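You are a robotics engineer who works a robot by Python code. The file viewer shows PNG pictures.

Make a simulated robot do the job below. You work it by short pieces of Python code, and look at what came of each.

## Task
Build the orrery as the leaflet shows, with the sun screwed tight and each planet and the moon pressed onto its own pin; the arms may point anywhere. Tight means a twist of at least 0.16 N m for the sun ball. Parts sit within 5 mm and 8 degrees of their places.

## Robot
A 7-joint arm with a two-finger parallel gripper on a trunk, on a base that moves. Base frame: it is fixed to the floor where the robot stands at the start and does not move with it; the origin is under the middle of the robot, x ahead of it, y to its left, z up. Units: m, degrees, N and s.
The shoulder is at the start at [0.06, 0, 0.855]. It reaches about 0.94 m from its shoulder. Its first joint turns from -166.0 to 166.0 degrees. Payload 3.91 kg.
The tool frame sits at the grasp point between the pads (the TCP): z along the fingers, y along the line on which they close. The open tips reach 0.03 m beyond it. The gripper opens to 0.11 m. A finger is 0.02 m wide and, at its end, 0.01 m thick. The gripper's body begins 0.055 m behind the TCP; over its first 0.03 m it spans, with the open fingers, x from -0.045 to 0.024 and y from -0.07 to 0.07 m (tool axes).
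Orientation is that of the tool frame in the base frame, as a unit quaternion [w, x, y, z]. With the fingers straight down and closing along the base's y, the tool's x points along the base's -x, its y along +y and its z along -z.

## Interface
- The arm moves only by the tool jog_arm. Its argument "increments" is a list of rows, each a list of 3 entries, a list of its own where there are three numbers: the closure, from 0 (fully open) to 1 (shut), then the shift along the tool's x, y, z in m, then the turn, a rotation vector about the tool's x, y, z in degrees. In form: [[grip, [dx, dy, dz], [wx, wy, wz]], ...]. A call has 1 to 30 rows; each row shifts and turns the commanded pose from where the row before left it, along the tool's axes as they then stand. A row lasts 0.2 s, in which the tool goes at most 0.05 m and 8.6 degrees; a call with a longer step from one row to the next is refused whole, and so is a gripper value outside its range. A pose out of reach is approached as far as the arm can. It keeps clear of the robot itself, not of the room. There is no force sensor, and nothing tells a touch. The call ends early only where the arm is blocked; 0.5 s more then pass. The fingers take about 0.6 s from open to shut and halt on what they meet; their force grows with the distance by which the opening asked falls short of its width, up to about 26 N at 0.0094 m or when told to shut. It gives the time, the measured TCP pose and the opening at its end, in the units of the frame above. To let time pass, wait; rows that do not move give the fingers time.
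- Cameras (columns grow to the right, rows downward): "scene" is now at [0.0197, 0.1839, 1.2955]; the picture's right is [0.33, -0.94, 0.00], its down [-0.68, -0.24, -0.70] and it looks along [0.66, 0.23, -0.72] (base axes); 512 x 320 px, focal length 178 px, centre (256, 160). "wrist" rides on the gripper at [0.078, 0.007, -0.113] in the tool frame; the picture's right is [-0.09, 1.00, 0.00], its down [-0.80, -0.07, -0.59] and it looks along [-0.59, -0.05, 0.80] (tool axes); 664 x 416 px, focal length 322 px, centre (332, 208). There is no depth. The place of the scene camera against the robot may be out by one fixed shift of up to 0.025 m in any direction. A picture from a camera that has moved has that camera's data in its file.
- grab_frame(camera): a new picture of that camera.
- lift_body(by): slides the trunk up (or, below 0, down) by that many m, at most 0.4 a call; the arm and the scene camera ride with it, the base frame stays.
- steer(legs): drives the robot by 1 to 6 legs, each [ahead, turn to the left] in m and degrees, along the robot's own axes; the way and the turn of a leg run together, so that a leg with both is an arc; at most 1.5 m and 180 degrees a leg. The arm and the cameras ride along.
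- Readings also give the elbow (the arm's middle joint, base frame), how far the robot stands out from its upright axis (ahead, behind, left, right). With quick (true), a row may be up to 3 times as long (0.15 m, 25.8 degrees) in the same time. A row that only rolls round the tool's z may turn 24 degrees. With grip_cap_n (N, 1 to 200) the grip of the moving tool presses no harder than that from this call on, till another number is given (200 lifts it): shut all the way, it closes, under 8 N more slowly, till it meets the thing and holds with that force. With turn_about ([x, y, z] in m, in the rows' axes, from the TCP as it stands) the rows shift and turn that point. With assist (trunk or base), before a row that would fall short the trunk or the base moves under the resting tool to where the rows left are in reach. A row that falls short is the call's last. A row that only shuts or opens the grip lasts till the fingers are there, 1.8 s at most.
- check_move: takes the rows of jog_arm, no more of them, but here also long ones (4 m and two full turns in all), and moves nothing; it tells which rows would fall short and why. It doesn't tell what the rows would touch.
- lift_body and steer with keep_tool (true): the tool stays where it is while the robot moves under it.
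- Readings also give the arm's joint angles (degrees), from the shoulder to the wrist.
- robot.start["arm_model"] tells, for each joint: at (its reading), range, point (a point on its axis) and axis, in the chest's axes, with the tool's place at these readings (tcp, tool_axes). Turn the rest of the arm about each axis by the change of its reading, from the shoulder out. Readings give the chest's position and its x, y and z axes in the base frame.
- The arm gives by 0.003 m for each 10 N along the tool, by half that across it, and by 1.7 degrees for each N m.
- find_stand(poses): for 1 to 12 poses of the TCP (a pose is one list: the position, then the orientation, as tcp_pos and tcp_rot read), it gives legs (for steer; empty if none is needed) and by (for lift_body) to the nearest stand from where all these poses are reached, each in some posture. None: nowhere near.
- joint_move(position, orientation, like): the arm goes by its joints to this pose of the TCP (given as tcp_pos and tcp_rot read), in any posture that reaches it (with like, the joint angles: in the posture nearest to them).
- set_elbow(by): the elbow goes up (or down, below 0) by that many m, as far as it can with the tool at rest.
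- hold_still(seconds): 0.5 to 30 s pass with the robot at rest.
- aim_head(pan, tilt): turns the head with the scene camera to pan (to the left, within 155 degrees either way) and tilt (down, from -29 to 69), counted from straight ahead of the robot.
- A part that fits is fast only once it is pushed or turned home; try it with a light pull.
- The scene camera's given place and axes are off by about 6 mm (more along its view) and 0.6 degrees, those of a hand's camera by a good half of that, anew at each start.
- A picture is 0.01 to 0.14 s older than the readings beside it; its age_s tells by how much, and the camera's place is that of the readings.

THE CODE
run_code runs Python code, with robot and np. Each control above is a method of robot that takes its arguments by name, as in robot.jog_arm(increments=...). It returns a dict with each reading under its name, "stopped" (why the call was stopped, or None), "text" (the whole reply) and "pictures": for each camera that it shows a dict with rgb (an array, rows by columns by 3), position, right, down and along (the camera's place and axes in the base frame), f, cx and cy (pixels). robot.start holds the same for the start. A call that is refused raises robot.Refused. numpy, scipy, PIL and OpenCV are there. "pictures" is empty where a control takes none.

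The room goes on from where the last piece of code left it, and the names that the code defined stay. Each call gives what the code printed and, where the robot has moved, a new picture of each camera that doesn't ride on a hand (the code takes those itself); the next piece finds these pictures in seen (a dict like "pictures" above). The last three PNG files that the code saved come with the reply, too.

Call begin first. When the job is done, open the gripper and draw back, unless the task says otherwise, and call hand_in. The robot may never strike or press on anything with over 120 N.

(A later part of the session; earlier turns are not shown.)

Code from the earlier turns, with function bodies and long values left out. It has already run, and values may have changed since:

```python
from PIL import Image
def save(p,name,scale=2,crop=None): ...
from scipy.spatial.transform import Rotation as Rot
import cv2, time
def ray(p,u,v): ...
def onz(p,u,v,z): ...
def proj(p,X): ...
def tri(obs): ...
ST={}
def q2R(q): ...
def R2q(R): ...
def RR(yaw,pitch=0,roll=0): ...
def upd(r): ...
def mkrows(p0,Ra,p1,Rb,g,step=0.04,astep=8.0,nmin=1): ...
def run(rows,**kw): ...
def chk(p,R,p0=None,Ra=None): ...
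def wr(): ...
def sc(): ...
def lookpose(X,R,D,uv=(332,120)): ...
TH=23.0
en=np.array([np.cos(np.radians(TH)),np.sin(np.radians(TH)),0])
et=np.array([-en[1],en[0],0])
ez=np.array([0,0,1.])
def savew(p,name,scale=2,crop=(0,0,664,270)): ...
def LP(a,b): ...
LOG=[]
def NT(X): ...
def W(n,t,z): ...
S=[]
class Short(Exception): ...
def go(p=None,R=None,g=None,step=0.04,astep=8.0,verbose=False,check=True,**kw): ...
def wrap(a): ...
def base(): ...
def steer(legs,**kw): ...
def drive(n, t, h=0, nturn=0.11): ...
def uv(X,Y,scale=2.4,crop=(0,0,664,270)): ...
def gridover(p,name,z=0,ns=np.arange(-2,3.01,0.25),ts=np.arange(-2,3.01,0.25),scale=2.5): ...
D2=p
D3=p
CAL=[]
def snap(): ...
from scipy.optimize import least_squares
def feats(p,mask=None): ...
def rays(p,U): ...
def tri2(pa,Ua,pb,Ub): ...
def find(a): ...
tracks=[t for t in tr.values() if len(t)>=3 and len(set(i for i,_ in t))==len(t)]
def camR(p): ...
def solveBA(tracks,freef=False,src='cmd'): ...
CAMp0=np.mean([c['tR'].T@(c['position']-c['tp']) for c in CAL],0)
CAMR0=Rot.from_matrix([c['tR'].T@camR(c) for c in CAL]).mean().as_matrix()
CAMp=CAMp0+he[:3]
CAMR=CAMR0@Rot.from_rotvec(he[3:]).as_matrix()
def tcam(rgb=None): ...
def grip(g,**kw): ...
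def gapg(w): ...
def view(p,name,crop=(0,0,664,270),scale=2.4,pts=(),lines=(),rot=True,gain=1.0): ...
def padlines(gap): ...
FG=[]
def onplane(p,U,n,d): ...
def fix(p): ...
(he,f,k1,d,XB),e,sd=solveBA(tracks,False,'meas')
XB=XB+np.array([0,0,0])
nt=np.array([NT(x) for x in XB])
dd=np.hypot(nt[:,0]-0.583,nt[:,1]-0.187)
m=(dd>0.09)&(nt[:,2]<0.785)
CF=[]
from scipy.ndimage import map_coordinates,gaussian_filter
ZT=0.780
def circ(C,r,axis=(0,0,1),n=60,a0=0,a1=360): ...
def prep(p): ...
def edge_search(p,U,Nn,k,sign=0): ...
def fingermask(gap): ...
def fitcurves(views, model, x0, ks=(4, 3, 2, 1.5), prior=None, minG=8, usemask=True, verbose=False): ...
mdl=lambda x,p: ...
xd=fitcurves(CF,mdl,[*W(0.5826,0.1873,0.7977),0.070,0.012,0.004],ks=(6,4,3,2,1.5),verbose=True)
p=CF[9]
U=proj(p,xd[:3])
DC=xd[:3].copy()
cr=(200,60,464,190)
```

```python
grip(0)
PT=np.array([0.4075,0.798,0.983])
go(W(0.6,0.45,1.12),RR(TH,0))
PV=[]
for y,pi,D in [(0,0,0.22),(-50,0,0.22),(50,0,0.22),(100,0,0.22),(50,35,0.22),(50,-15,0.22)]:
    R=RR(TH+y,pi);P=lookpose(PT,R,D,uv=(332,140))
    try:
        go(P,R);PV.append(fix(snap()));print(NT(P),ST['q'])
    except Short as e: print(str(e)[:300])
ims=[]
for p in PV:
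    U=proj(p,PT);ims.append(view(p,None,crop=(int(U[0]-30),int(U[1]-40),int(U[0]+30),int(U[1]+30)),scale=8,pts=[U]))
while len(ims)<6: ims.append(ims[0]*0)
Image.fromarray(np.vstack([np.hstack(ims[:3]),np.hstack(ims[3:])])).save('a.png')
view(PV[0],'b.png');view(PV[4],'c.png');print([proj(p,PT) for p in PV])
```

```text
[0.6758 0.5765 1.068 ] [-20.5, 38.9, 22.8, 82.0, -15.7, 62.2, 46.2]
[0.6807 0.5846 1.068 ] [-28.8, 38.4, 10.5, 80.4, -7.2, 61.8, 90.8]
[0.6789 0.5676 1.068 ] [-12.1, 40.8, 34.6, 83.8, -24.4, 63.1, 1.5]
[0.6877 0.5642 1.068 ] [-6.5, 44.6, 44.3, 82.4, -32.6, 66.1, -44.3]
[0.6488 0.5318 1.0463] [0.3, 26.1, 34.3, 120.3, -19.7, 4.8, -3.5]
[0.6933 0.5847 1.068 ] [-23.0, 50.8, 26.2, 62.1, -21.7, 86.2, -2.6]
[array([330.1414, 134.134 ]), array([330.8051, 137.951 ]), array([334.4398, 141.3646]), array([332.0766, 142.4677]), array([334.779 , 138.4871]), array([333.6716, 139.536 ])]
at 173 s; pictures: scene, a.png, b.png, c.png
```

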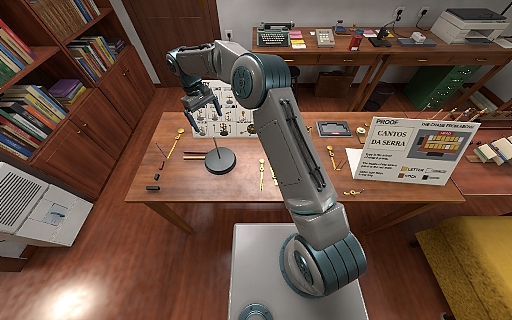

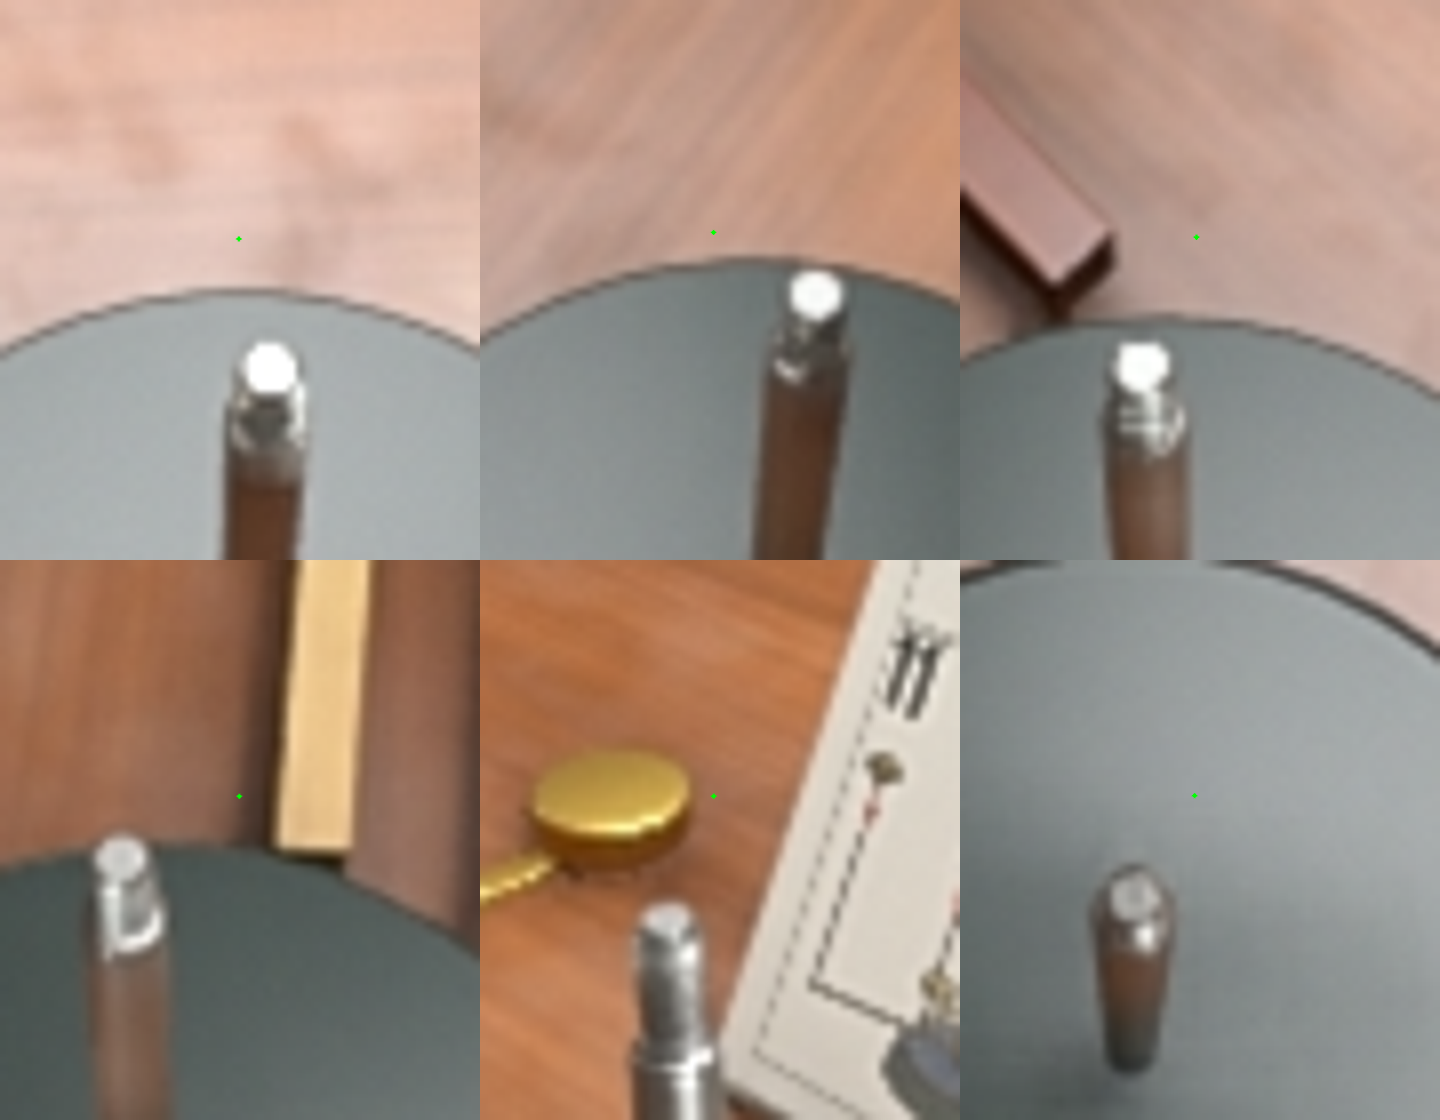

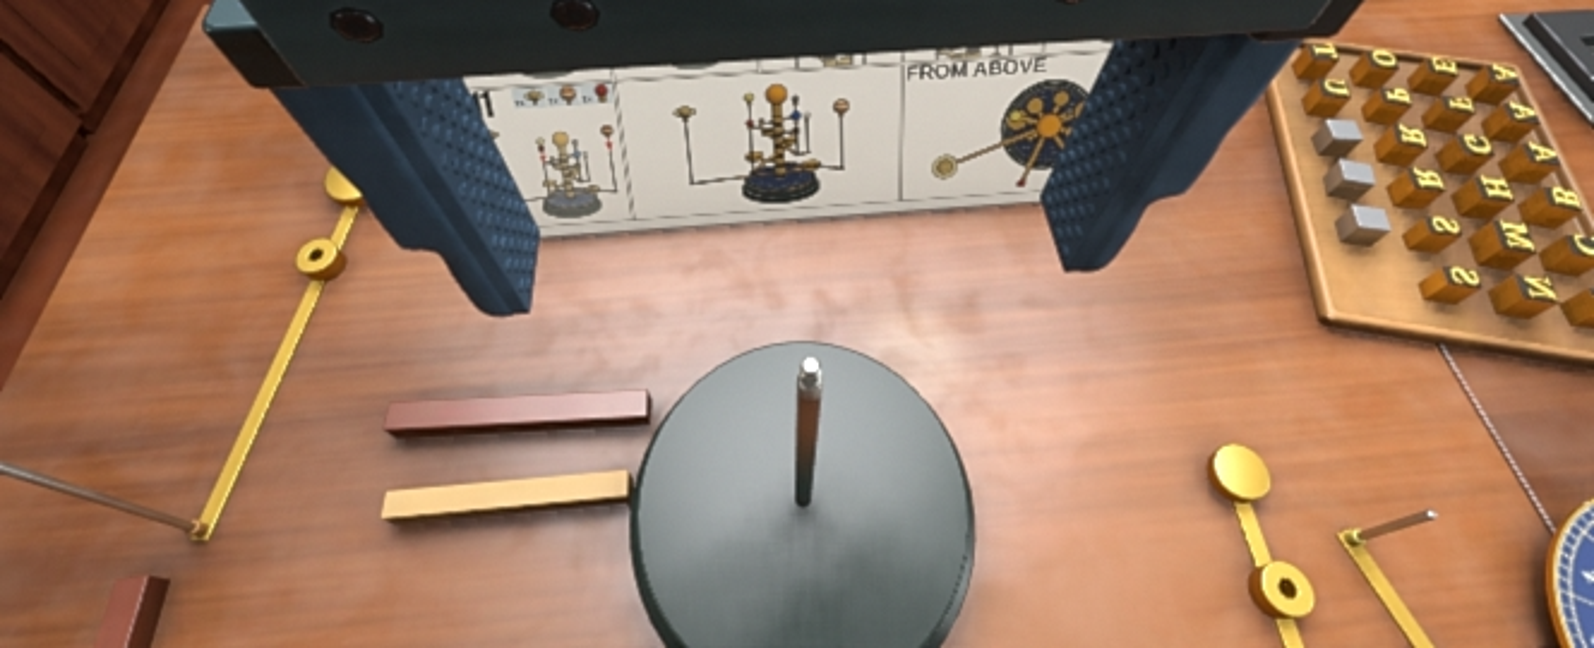

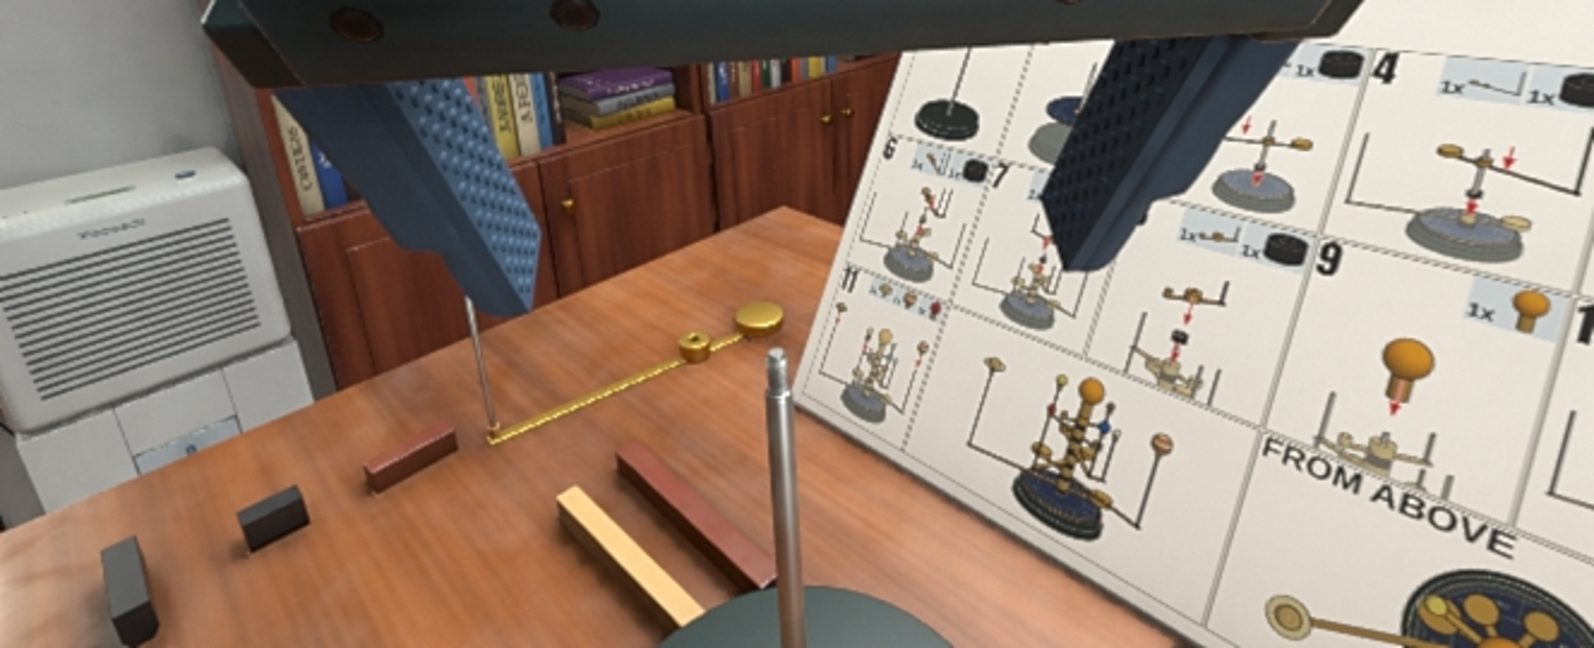

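```python
obs=[]
for k,(p,(X,Y)) in enumerate(zip(PV,[(270,368),(816,294),(1142,366),(121,858),(668,921),(1132,893)])):
    U=proj(p,PT);cr=(int(U[0]-30),int(U[1]-40),int(U[0]+30),int(U[1]+30))
    obs.append((p,*uv(X-480*(k%3),Y-560*(k//3),8,cr)))
PT0=PT.copy()
PT,e=tri(obs);print(NT(PT),e)
mdlb=lambda x,p:[(circ(x[:3],x[3],n=120),0)]
print(NT(tri([(PV[0],*uv(804,500)),(fix(S[0]),*uv(1208,419)),(fix(S[1]),*uv(571,342))])[0]))
xb=fitcurves([PV[k] for k in (0,1,2,3,5)]+[fix(S[0]),fix(S[1])],mdlb,[PT[0],PT[1],0.81,0.075],ks=(8,5,3,2),verbose=True);print(NT(xb[:3]),xb[3])
view(PV[0],'a.png',lines=[proj(PV[0],mdlb(xb,0)[0][0]),proj(PV[0],np.array([PT,[PT[0],PT[1],xb[2]]]))])
q=fix(S[0]);view(q,'b.png',lines=[proj(q,mdlb(xb,0)[0][0]),proj(q,np.array([PT,[PT[0],PT[1],xb[2]]]))])
p=PV[4];U=proj(p,PT);view(p,'c.png',crop=(int(U[0]-25),int(U[1]-45),int(U[0]+25),int(U[1]+15)),scale=14,lines=[proj(p,circ(PT,0.002)),proj(p,circ(PT-[0,0,0.002],0.003)),proj(p,circ(PT-[0,0,0.014],0.0037))])
```

```text
[0.6779 0.5728 0.9762] [array([-1. , -0.2]), array([ 0.1, -0.6]), array([-0. ,  0.6]), array([-1.3,  1.2]), array([ 0.9, -0.4]), array([-0.9, -1.4])]
[0.678  0.5729 0.8077]
n 711 med 0.43
[0.6779 0.573  0.7965] 0.08014199298097678
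at 173 s; pictures: a.png, b.png, c.png
```

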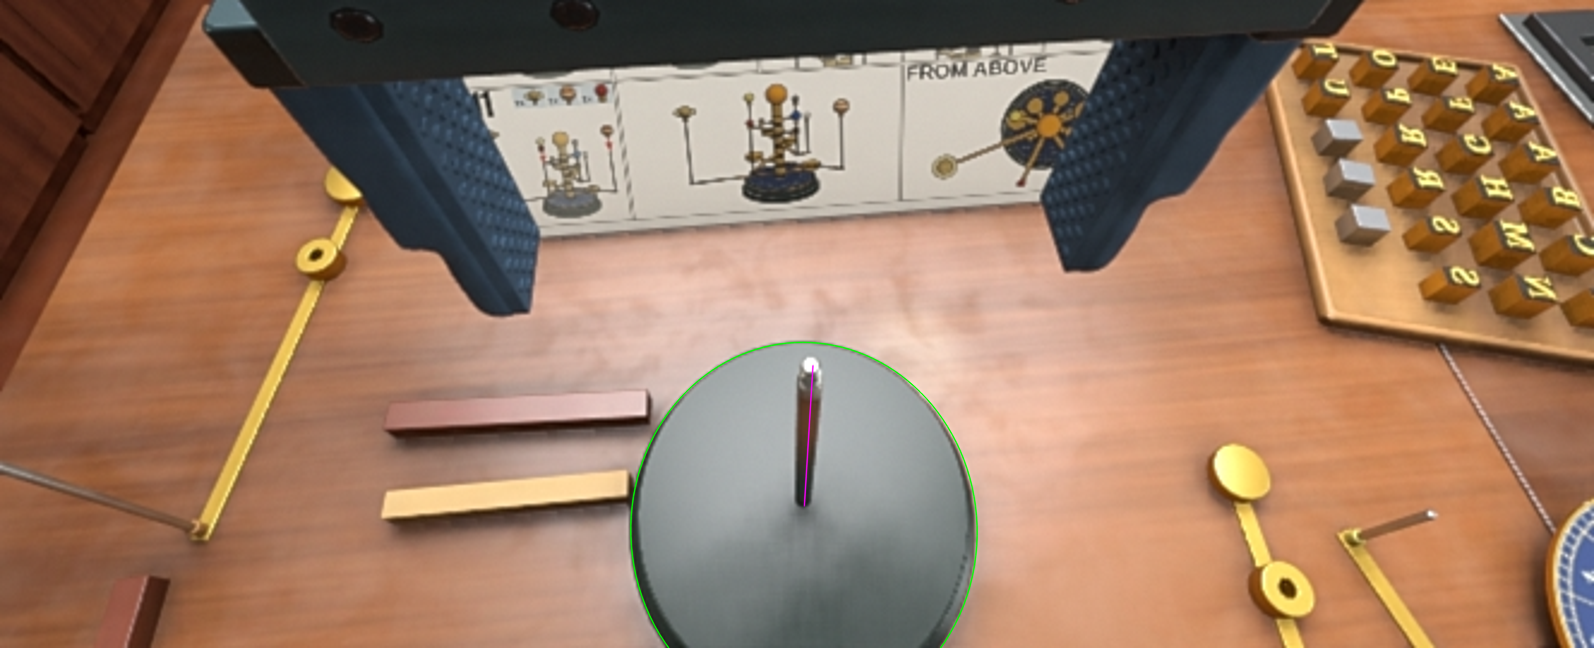

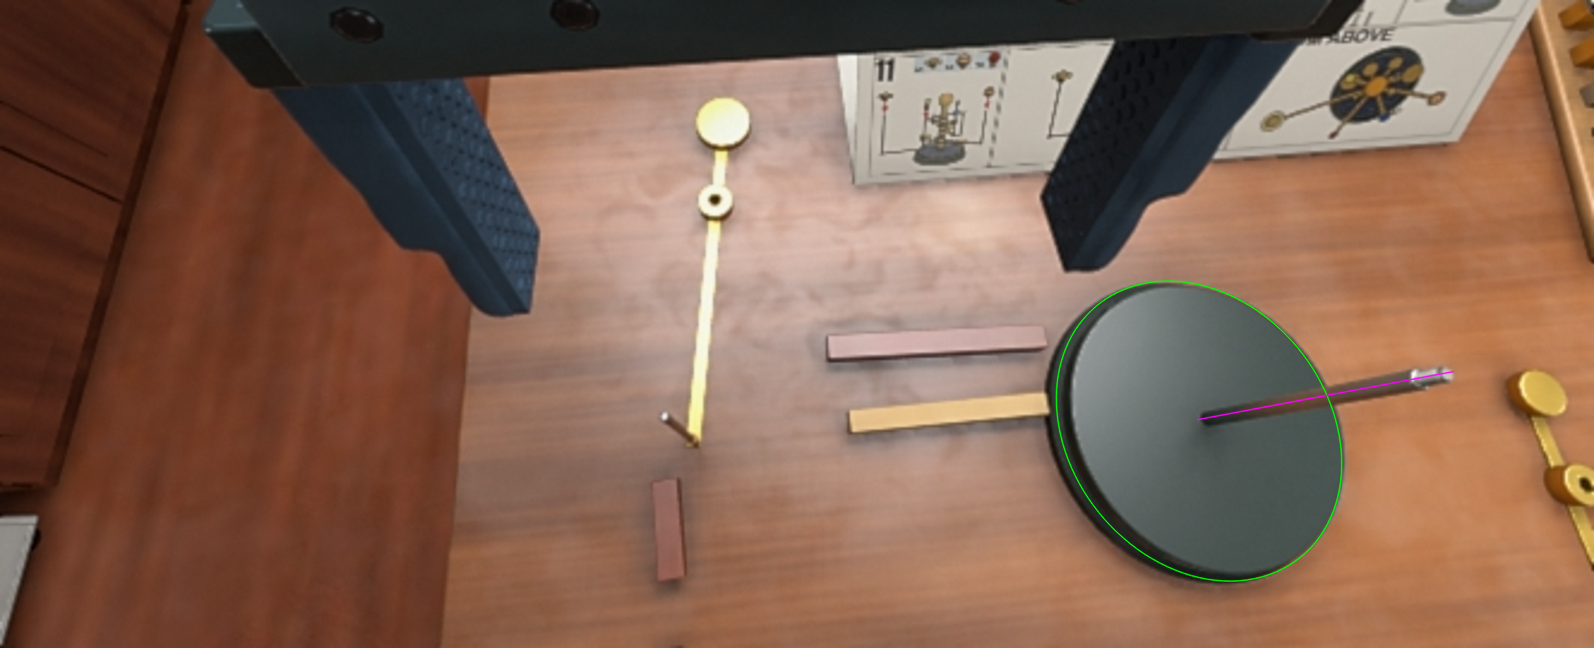

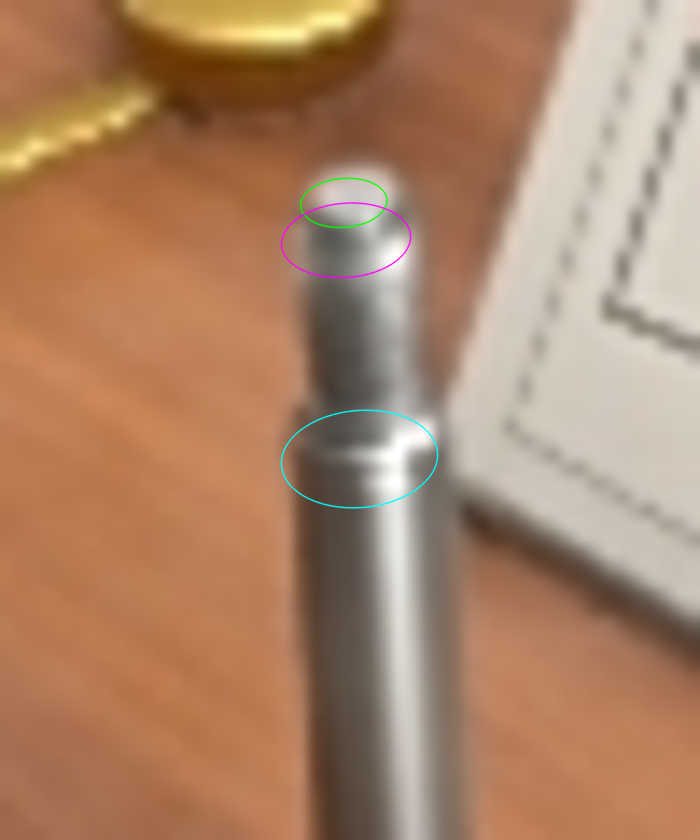

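```python
PT=W(0.6779,0.5729,0.9765)
go(W(0.62,0.45,1.13),RR(TH,0));go(W(0.5,0.25,1.15),RR(TH,0))
upd(robot.set_elbow(by=0.1));ST['cp']=None;print(ST['q'])
drive(-0.2,0.38)
print(ST['q'],NT(ST['p']))
RH=np.stack([et,ez,en],1)
def Rx(a): return Rot.from_euler('x',a,degrees=True).as_matrix()
def Rz(a): return Rot.from_euler('z',a,degrees=True).as_matrix()
go(W(0.40,0.38,1.10),RR(TH,45));print(ST['q'])
go(W(0.42,0.38,1.05),RR(TH,90));print(ST['q'])
go(W(0.42,0.38,1.05),RH);print(ST['q'])
print(chk(W(0.42,0.183,0.80),RH));print(chk(W(0.6,0.573,1.0),RH))
view(wr(),'a.png')
```

```text
[8.6, -8.0, 9.3, 131.6, 1.5, 56.2, -0.1]
base [-0.205  0.38  -1.1  ]
[8.5, -8.0, 9.3, 131.6, 1.4, 56.2, 0.0] [0.1515 0.384  1.1454]
[-2.9, 16.6, -2.3, 122.2, -11.1, -3.8, 11.3]
[-10.4, 41.6, -10.9, 131.6, 1.0, -82.3, 7.1]
[13.4, 42.6, 16.0, 131.4, -2.3, -82.4, 79.9]
every row is in reach
every row is in reach
at 202 s; pictures: scene, a.png
```

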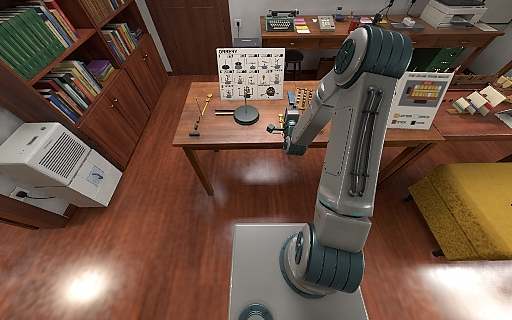

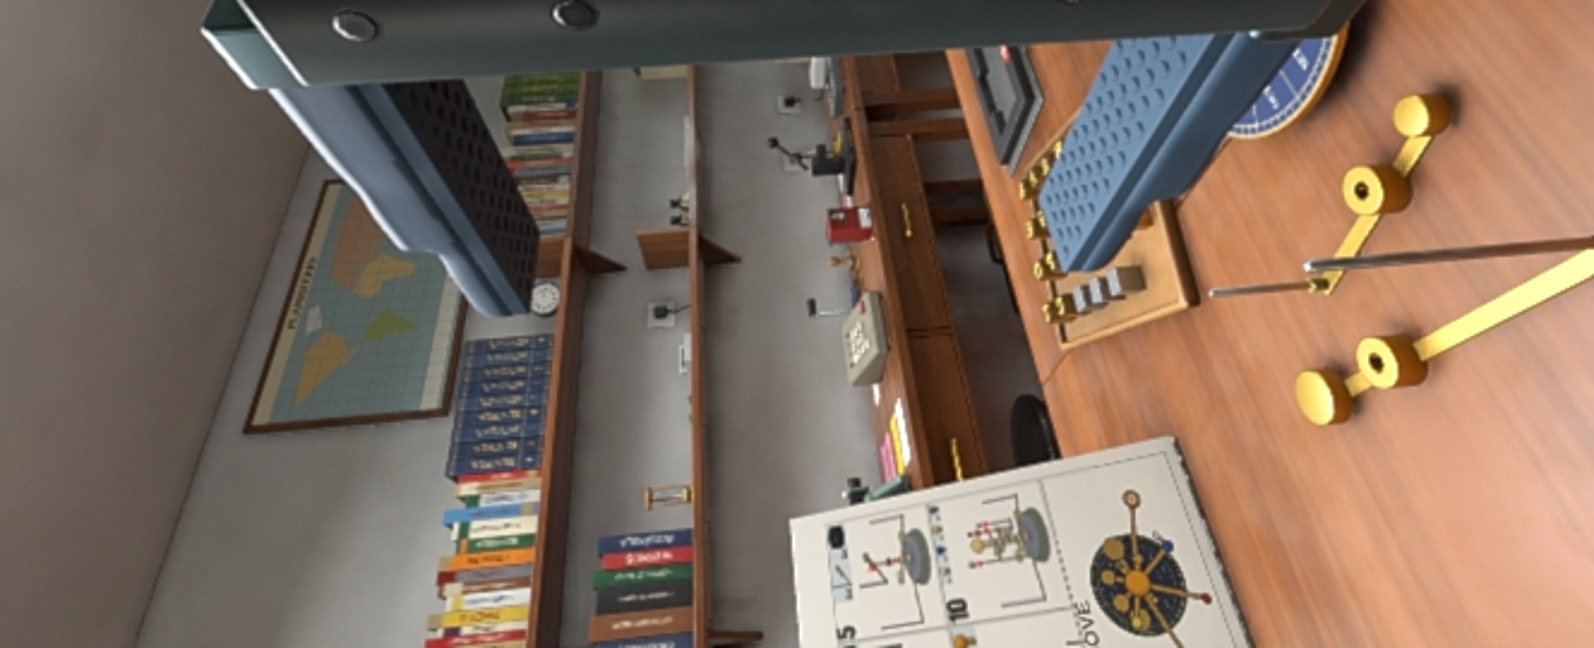

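```python
_go=go
def go(p=None,R=None,g=None,learn=None,**kw):
    if ST['cp'] is None: ST['k']=1;ST['cp']=ST['p'].copy();ST['cR']=ST['R'].copy()
    big=p is not None and np.linalg.norm(np.array(p)-ST['cp'])>0.03
    r=_go(p,R,g,**kw)
    if (big if learn is None else learn):
        ST['k']=ST.get('k',1)+1;a=1/min(ST['k'],12);_,_,e,ea=LOG[-1]
        if np.linalg.norm(e)<0.005:
            ST['cp']=ST['cp']+a*e;ST['cR']=Rot.from_rotvec(np.radians(ea)*a).as_matrix()@ST['cR']
    return r
ST['k']=2
def zoom(p,X,name=None,hw=40,hh=40,scale=8,pts=(),lines=(),gain=1.0,up=True):
    U=proj(p,X) if len(X)==3 else np.array(X)
    k=0
    if up:
        upv=np.array([p['right'][2],p['down'][2]])  # image direction of world up
        if abs(upv[0])>abs(upv[1]): k=-1 if upv[0]>0 else 1
    if k: hw,hh=hh,hw
    cr=(int(U[0]-hw),int(U[1]-hh),int(U[0]-hw)+2*hw,int(U[1]-hh)+2*hh)
    a=view(p,None,crop=cr,scale=scale,pts=[proj(p,x) for x in pts],lines=[(proj(p,l[0]),l[1]) if isinstance(l,tuple) else proj(p,l) for l in lines],gain=gain)
    a=np.ascontiguousarray(np.rot90(a,k))
    if name: Image.fromarray(a).save(name)
    return a
def postlines(P=None,z0=0.81):
    P=PT if P is None else P
    return [circ(P,0.002),circ(P-[0,0,0.0125],0.0037),np.array([P,[P[0],P[1],z0]])]
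def sheet(ims,name,cols=3):
    ims=list(ims)
    while len(ims)%cols: ims.append(ims[0]*0)
    Image.fromarray(np.vstack([np.hstack(ims[i:i+cols]) for i in range(0,len(ims),cols)])).save(name)
HV=[]
for n,t,z in [(0.58,0.573,1.01),(0.60,0.52,0.99),(0.61,0.60,0.985)]:
    go(W(n,t,z),RH,verbose=True);HV.append(fix(snap()))
sheet([zoom(p,PT-[0,0,0.01],hw=25,hh=35,scale=10,lines=postlines()) for p in HV],'a.png')
go(W(0.43,0.5,1.03));go(W(0.42,0.183,0.95),g=gapg(0.03));go(W(0.42,0.183,0.812),RH@Rx(4),verbose=True)
p=fix(snap())
DL=lambda:[circ(DC,0.07),circ(DC-[0,0,0.004],0.07)]
zoom(p,DC,'b.png',hw=130,hh=70,scale=6,lines=DL())
print(ST['q'])
```

```text
err [-0.001   0.0003 -0.0012] [ 0.2922  0.001  -0.3352]
err [0.0009 0.0016 0.0003] [ 0.1123  0.0228 -0.043 ]
err [ 0.0013  0.0002 -0.0019] [0.2247 0.0457 0.2045]
err [-0.0008 -0.0019  0.0057] [-0.1788 -0.0019  0.0303]
[26.5, 77.1, -1.5, 103.9, -27.9, -87.3, 90.8]
at 211 s; pictures: scene, a.png, b.png
```

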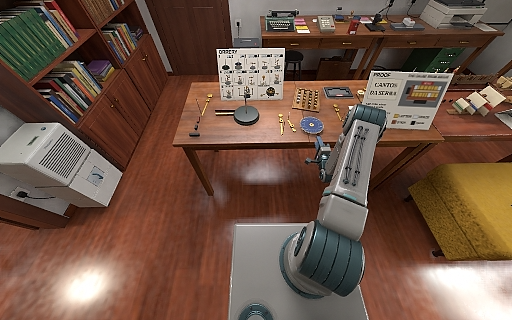

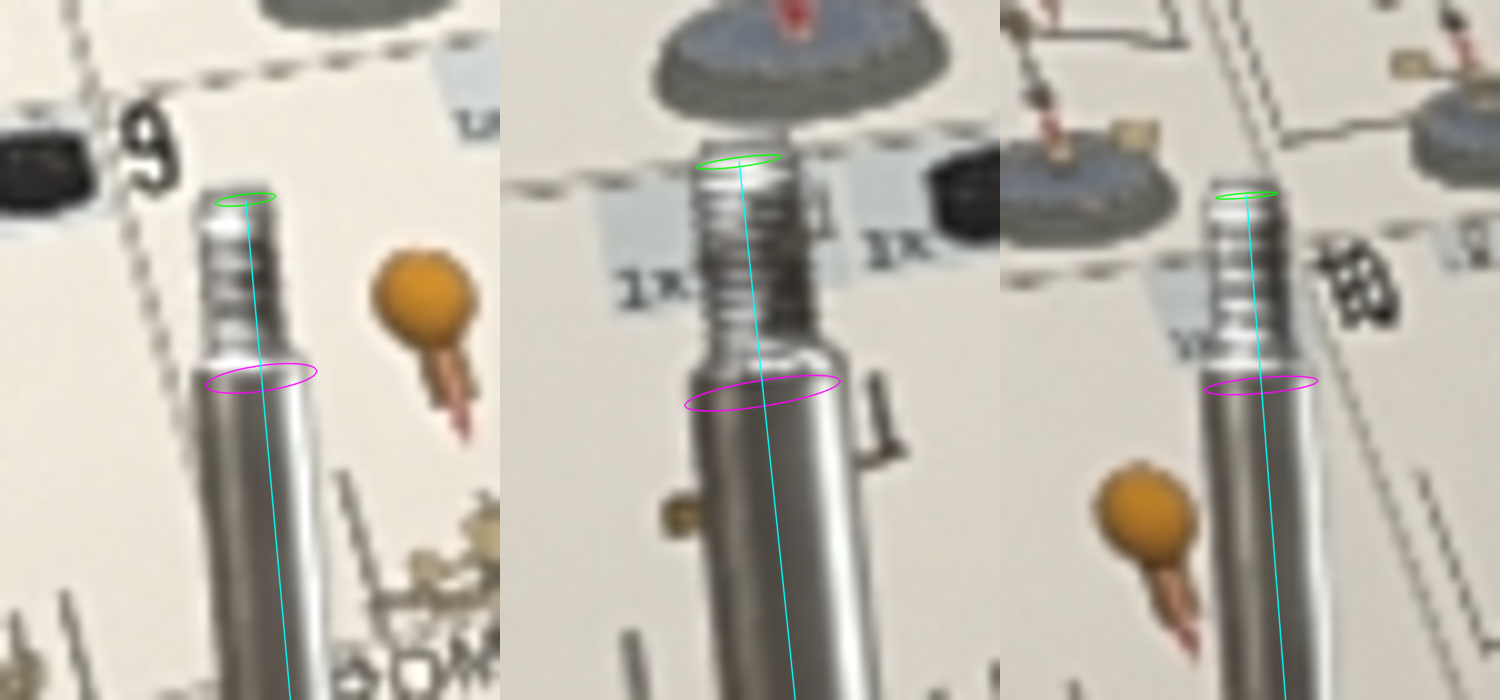

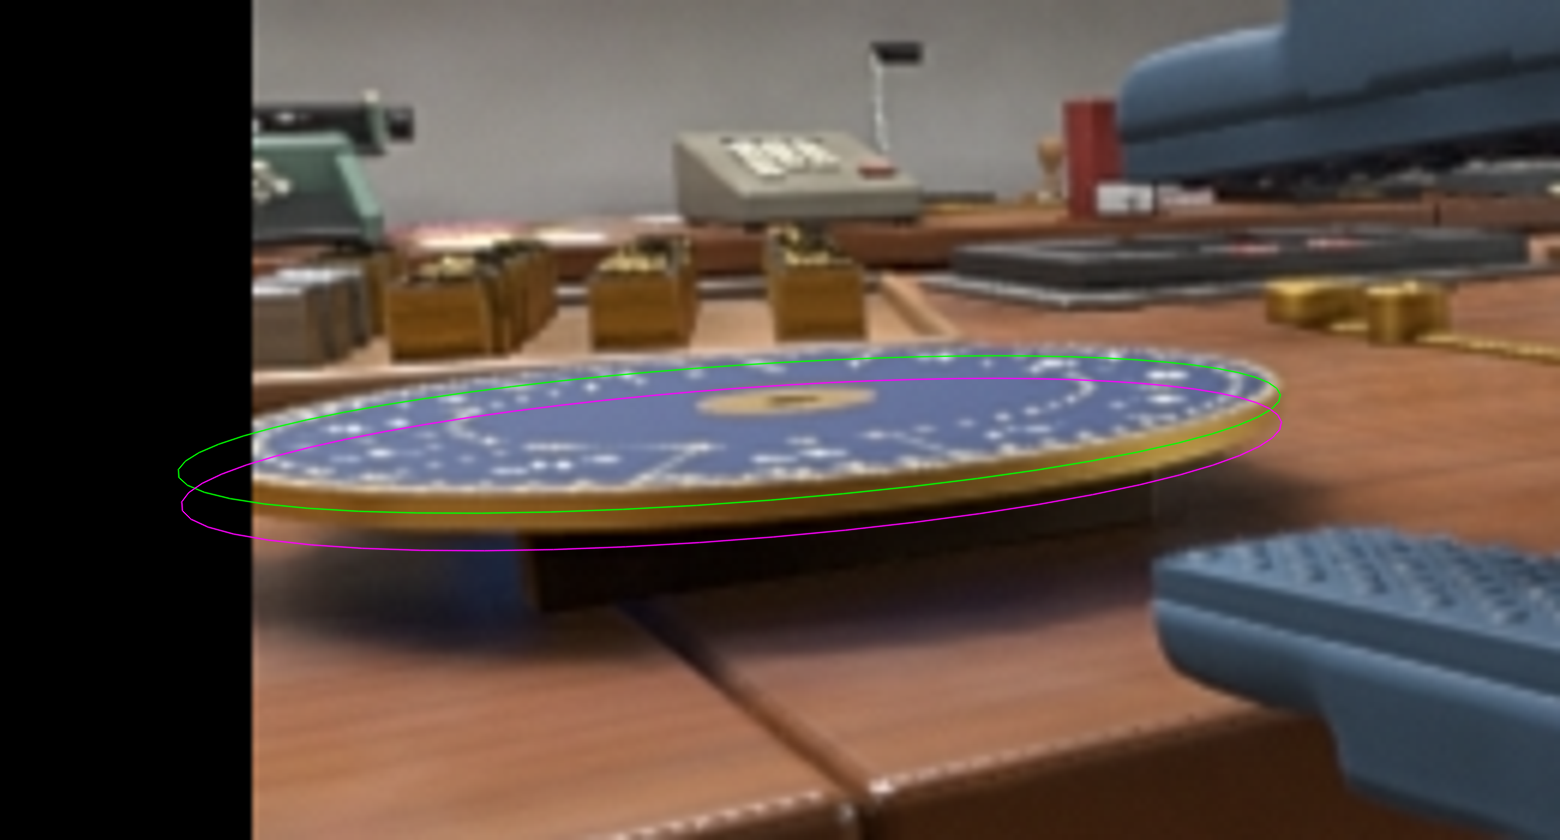

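```python
def nearhalf(C,r,p,axis=(0,0,1),half=80,n=50,far=False):
    axis=np.array(axis,float);axis/=np.linalg.norm(axis)
    a=p['position']-C;a=a-axis*(a@axis);a/=np.linalg.norm(a);b=np.cross(axis,a)
    if far: a=-a;b=-b
    th=np.radians(np.linspace(-half,half,n))
    return C+r*(np.outer(np.cos(th),a)+np.outer(np.sin(th),b))
def dialm(x,p,ax=ez):
    C=np.array(x[:3])
    return [(nearhalf(C,0.07,p,ax,far=True,half=105),0),(nearhalf(C-ax*0.004,0.07,p,ax,half=72),0),(circ(C,0.012,ax,n=24),0)]
def dialrel(p,C0,name='a.png',ks=(5,3,2,1.5)):
    x=fitcurves([p],dialm,C0,ks=ks,verbose=True,prior=[0.003]*3)
    zoom(p,x,name,hw=130,hh=60,scale=6,lines=[c for c,_ in dialm(x,p)])
    print('dial seen at',NT(x),'-> true tool at',NT(p['P']+DC-x),'read',NT(p['P']),'cmd',NT(ST['cp']))
    return x
x=dialrel(p,DC)
robot.hold_still(seconds=1);upd(robot.hold_still(seconds=0.5));p=fix(snap());x=dialrel(p,DC)
go(W(0.455,0.183,0.805),g=gapg(0.012),verbose=True);p=fix(snap());x=dialrel(p,DC,'b.png')
```

```text
n 112 med 0.21
dial seen at [0.5802 0.1819 0.7995] -> true tool at [0.4191 0.1824 0.8159] read [0.4186 0.1816 0.8178] cmd [0.42  0.183 0.812]
n 107 med 0.19
dial seen at [0.5796 0.1817 0.7996] -> true tool at [0.4197 0.1824 0.8161] read [0.4186 0.1814 0.8181] cmd [0.42  0.183 0.812]
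err [-0.      0.0003  0.0018] [-0.2055  0.1095 -0.0827]
n 90 med 0.31
dial seen at [0.5805 0.1819 0.7985] -> true tool at [0.4559 0.1833 0.8064] read [0.4557 0.1824 0.8073] cmd [0.455  0.183  0.8052]
at 213 s; pictures: scene, a.png, b.png
```

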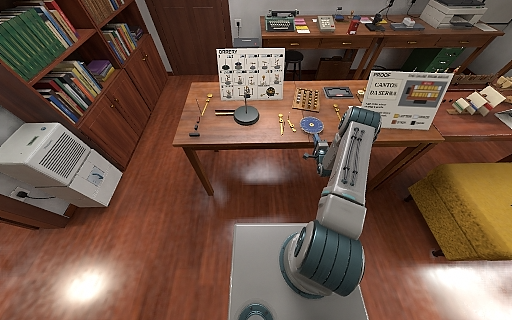

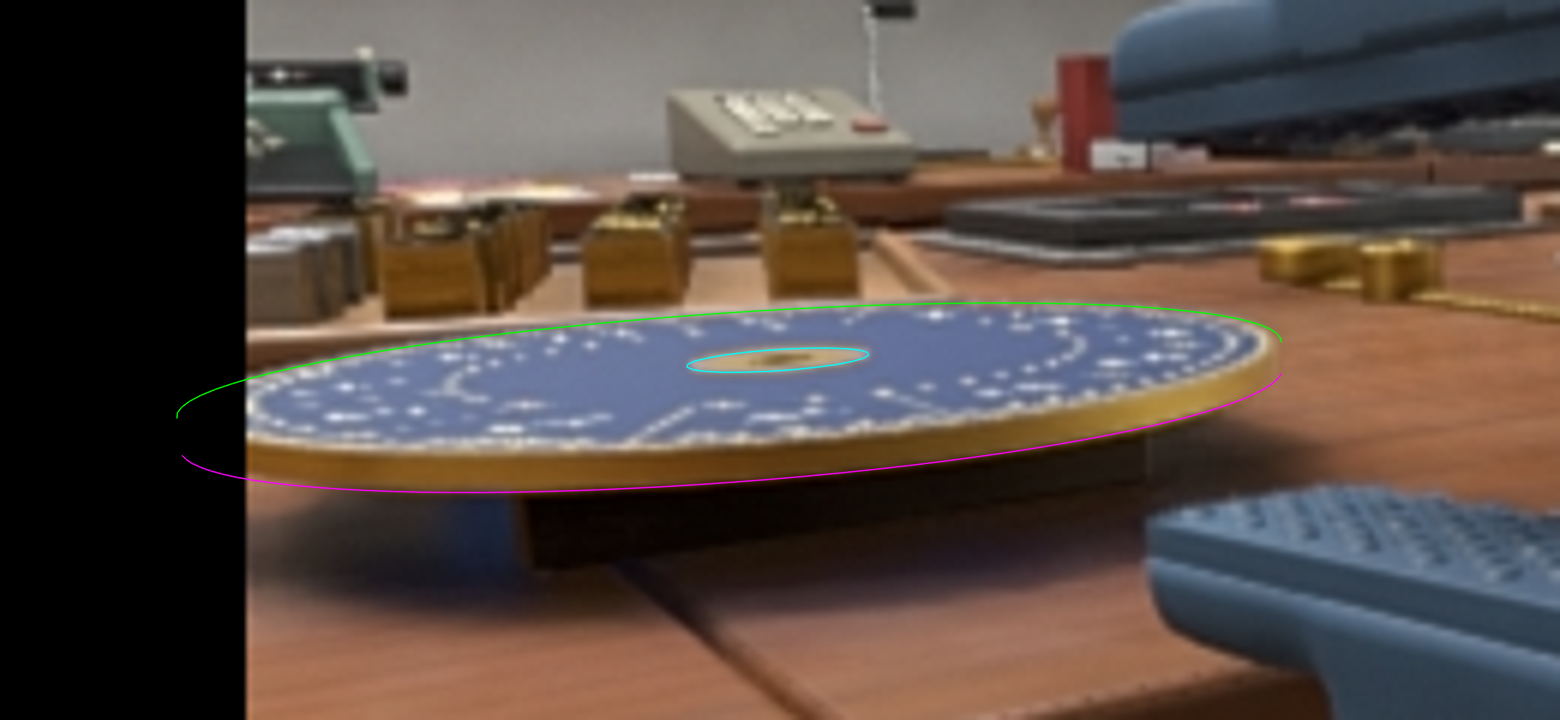

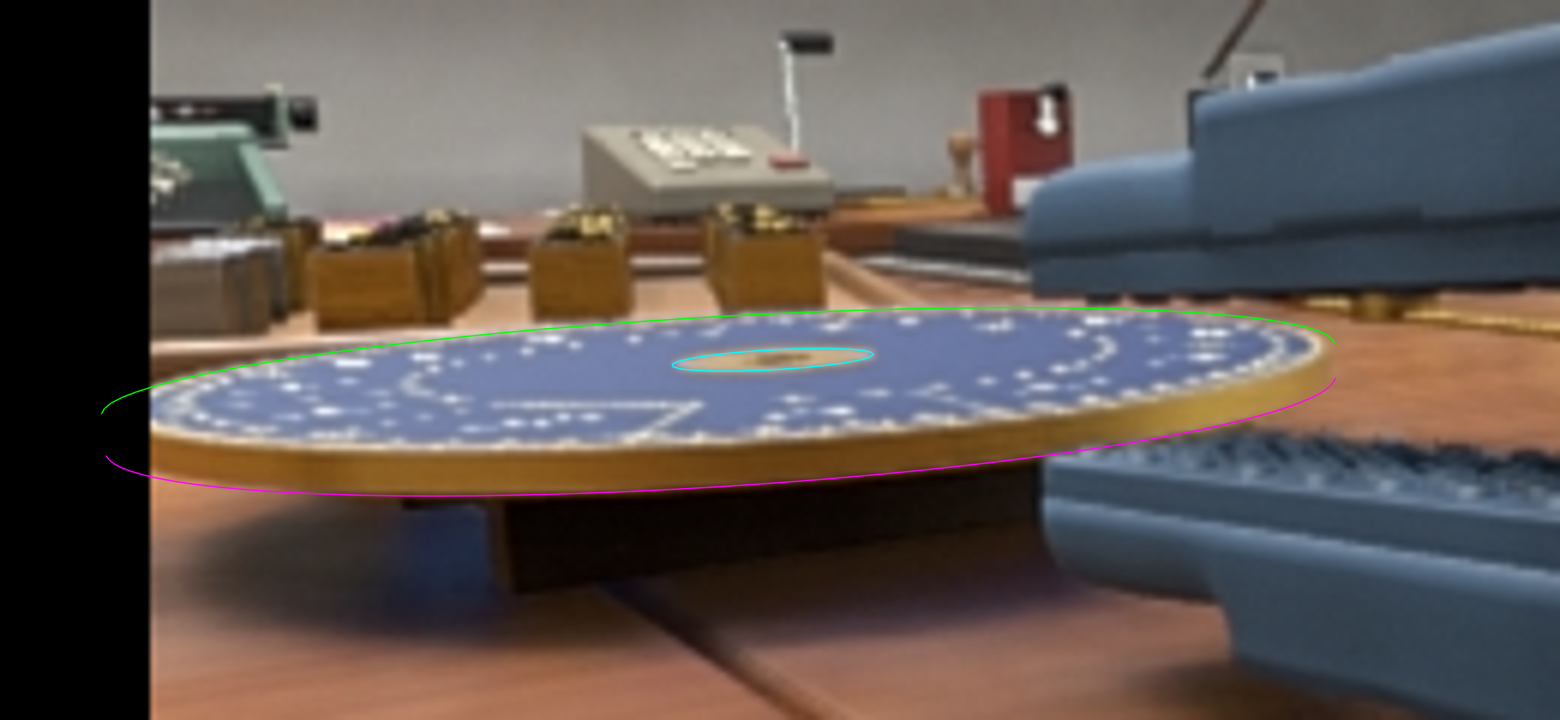

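```python
go(ST['cp']+W(0.019,0,-0.0065),step=0.01,verbose=True);p=fix(snap());x=dialrel(p,DC,'a.png')
print('dial in tool',p['R'].T@(x-p['P']))
```

```text
err [ 0.0001 -0.0003  0.0031] [-0.1559 -0.014   0.0395]
n 89 med 0.26
dial seen at [0.5795 0.1822 0.7993] -> true tool at [0.4752 0.1825 0.8009] read [0.4741 0.1819 0.8025] cmd [0.474  0.183  0.7987]
dial in tool [0.0003 0.0044 0.1054]
at 214 s; pictures: scene, a.png
```

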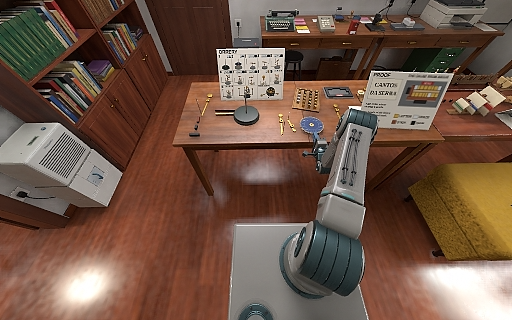

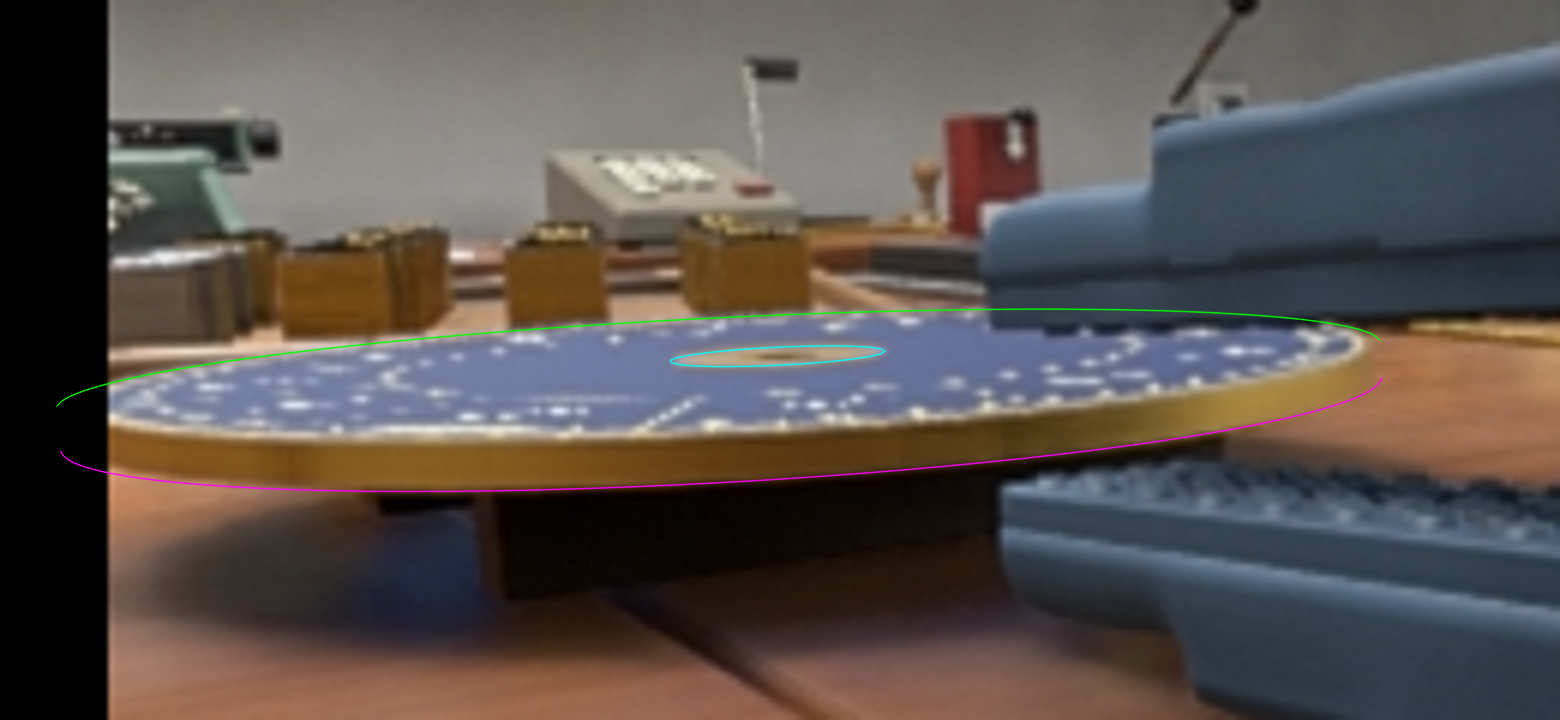

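```python
go(ST['cp']+W(0.003,0,-0.001),step=0.004);p=fix(snap());x=dialrel(p,DC,'a.png')
go(ST['cp']+W(0.009,0,0),step=0.004);p=fix(snap());x=dialrel(p,DC,'b.png')
```

```text
n 88 med 0.2
dial seen at [0.5792 0.183  0.799 ] -> true tool at [0.4786 0.1818 0.7999] read [0.4772 0.182  0.8013] cmd [0.477  0.183  0.7977]
n 81 med 0.29
dial seen at [0.5793 0.1822 0.7991] -> true tool at [0.4863 0.1812 0.7998] read [0.4849 0.1807 0.8013] cmd [0.486  0.183  0.7977]
at 216 s; pictures: scene, a.png, b.png
```

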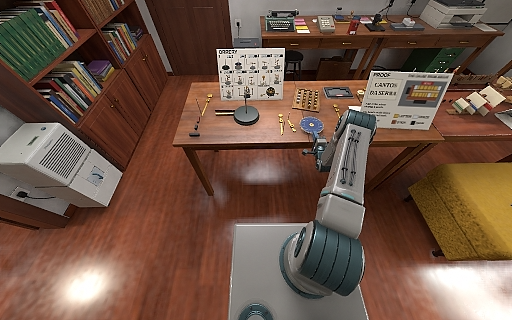

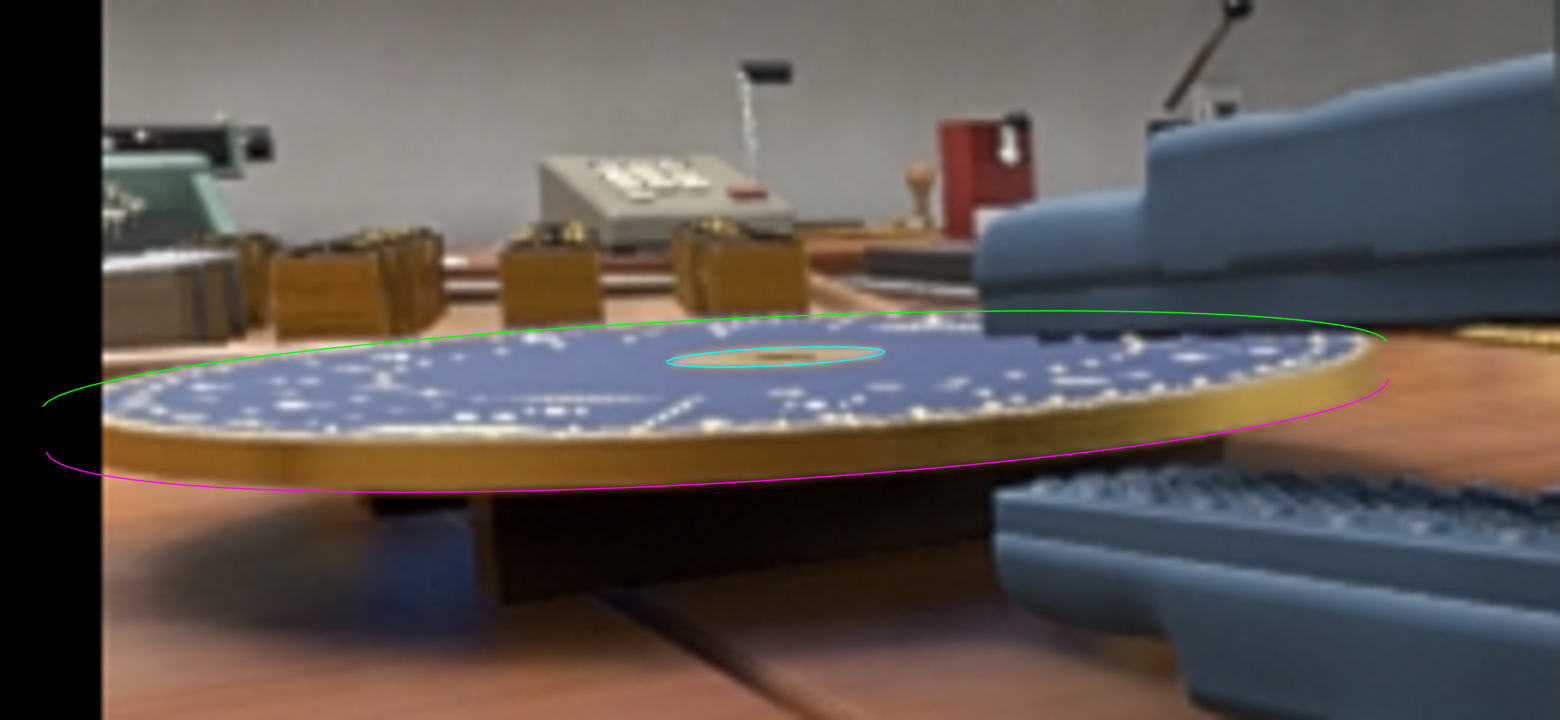

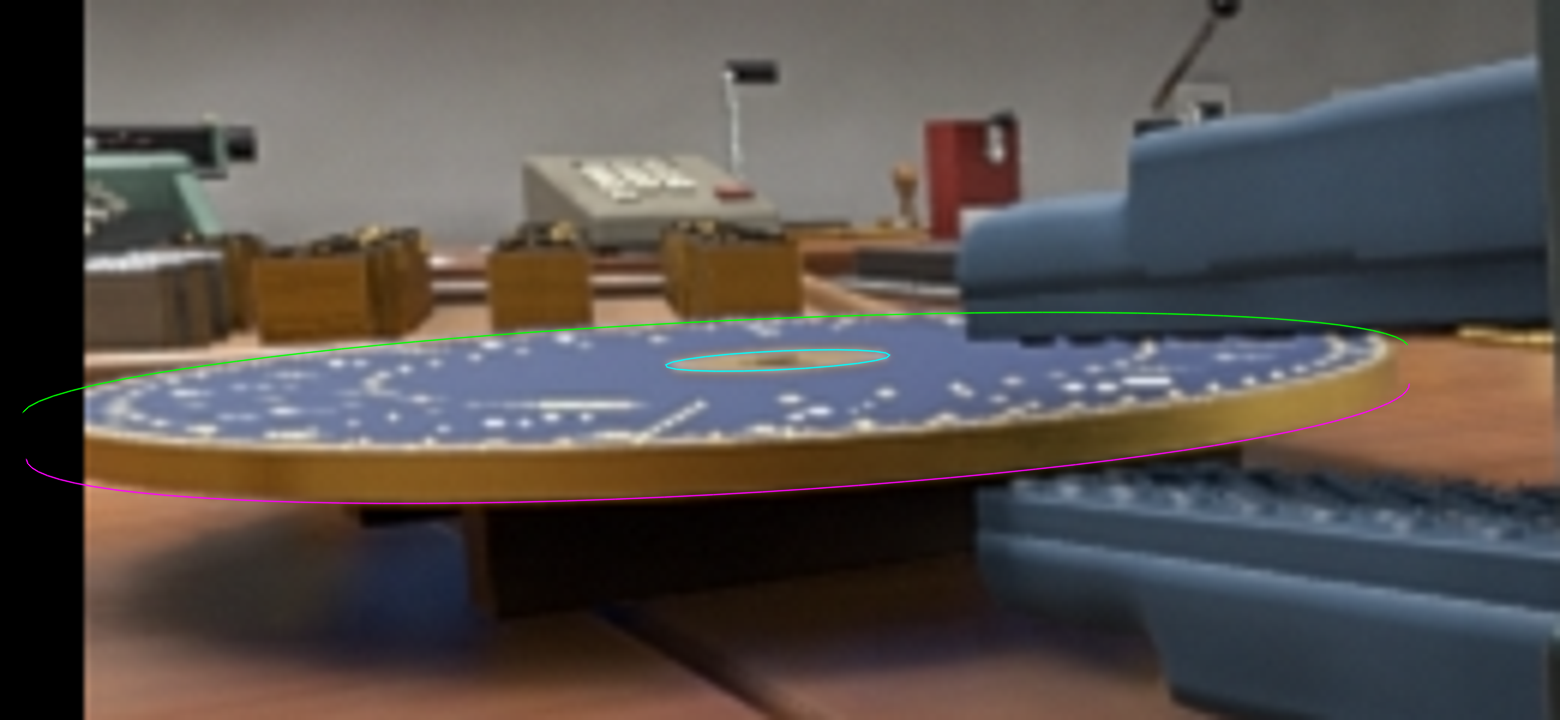

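```python
def dialm(x,p,ax=ez):
    C=np.array(x[:3])
    return [(nearhalf(C,0.0692,p,ax,far=True,half=105),0),(nearhalf(C-ax*0.004,0.0692,p,ax,half=72),0),(circ(C,0.012,ax,n=24),0)]
go(ST['cp']+W(0.019,0,0),step=0.004);p=fix(snap());x=dialrel(p,DC,'a.png');print('dial in tool',p['R'].T@(x-p['P']))
go(ST['cp']+W(0,0,0.0003),RH,astep=2);p=fix(snap());x=dialrel(p,DC,'b.png');print('dial in tool',p['R'].T@(x-p['P']))
for wd in (0.009,0.006): pass
grip(1.0,grip_cap_n=200);print(ST['gap'])
go(ST['cp']+W(0,0,0.012),step=0.004);p=fix(snap());x=dialrel(p,p['P']+p['R']@[0,0.002,0.0755],'c.png');print('dial in tool',p['R'].T@(x-p['P']),ST['gap'])
```

```text
n 83 med 0.2
dial seen at [0.5816 0.1827 0.7987] -> true tool at [0.5047 0.1825 0.8   ] read [0.5056 0.1824 0.8012] cmd [0.505  0.183  0.7977]
dial in tool [0.0002 0.0032 0.076 ]
n 105 med 0.26
dial seen at [0.5842 0.181  0.7993] -> true tool at [0.5007 0.1838 0.7997] read [0.5042 0.182  0.8014] cmd [0.505 0.183 0.798]
dial in tool [-0.0011 -0.0018  0.08  ]
0.0036
n 65 med 0.54
dial seen at [0.5838 0.2    0.8152] -> true tool at [0.5033 0.1647 0.7963] read [0.5064 0.182  0.8139] cmd [0.505 0.183 0.81 ]
dial in tool [0.018  0.0016 0.0774] 0.0036
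at 220 s; pictures: scene, a.png, b.png, c.png
```

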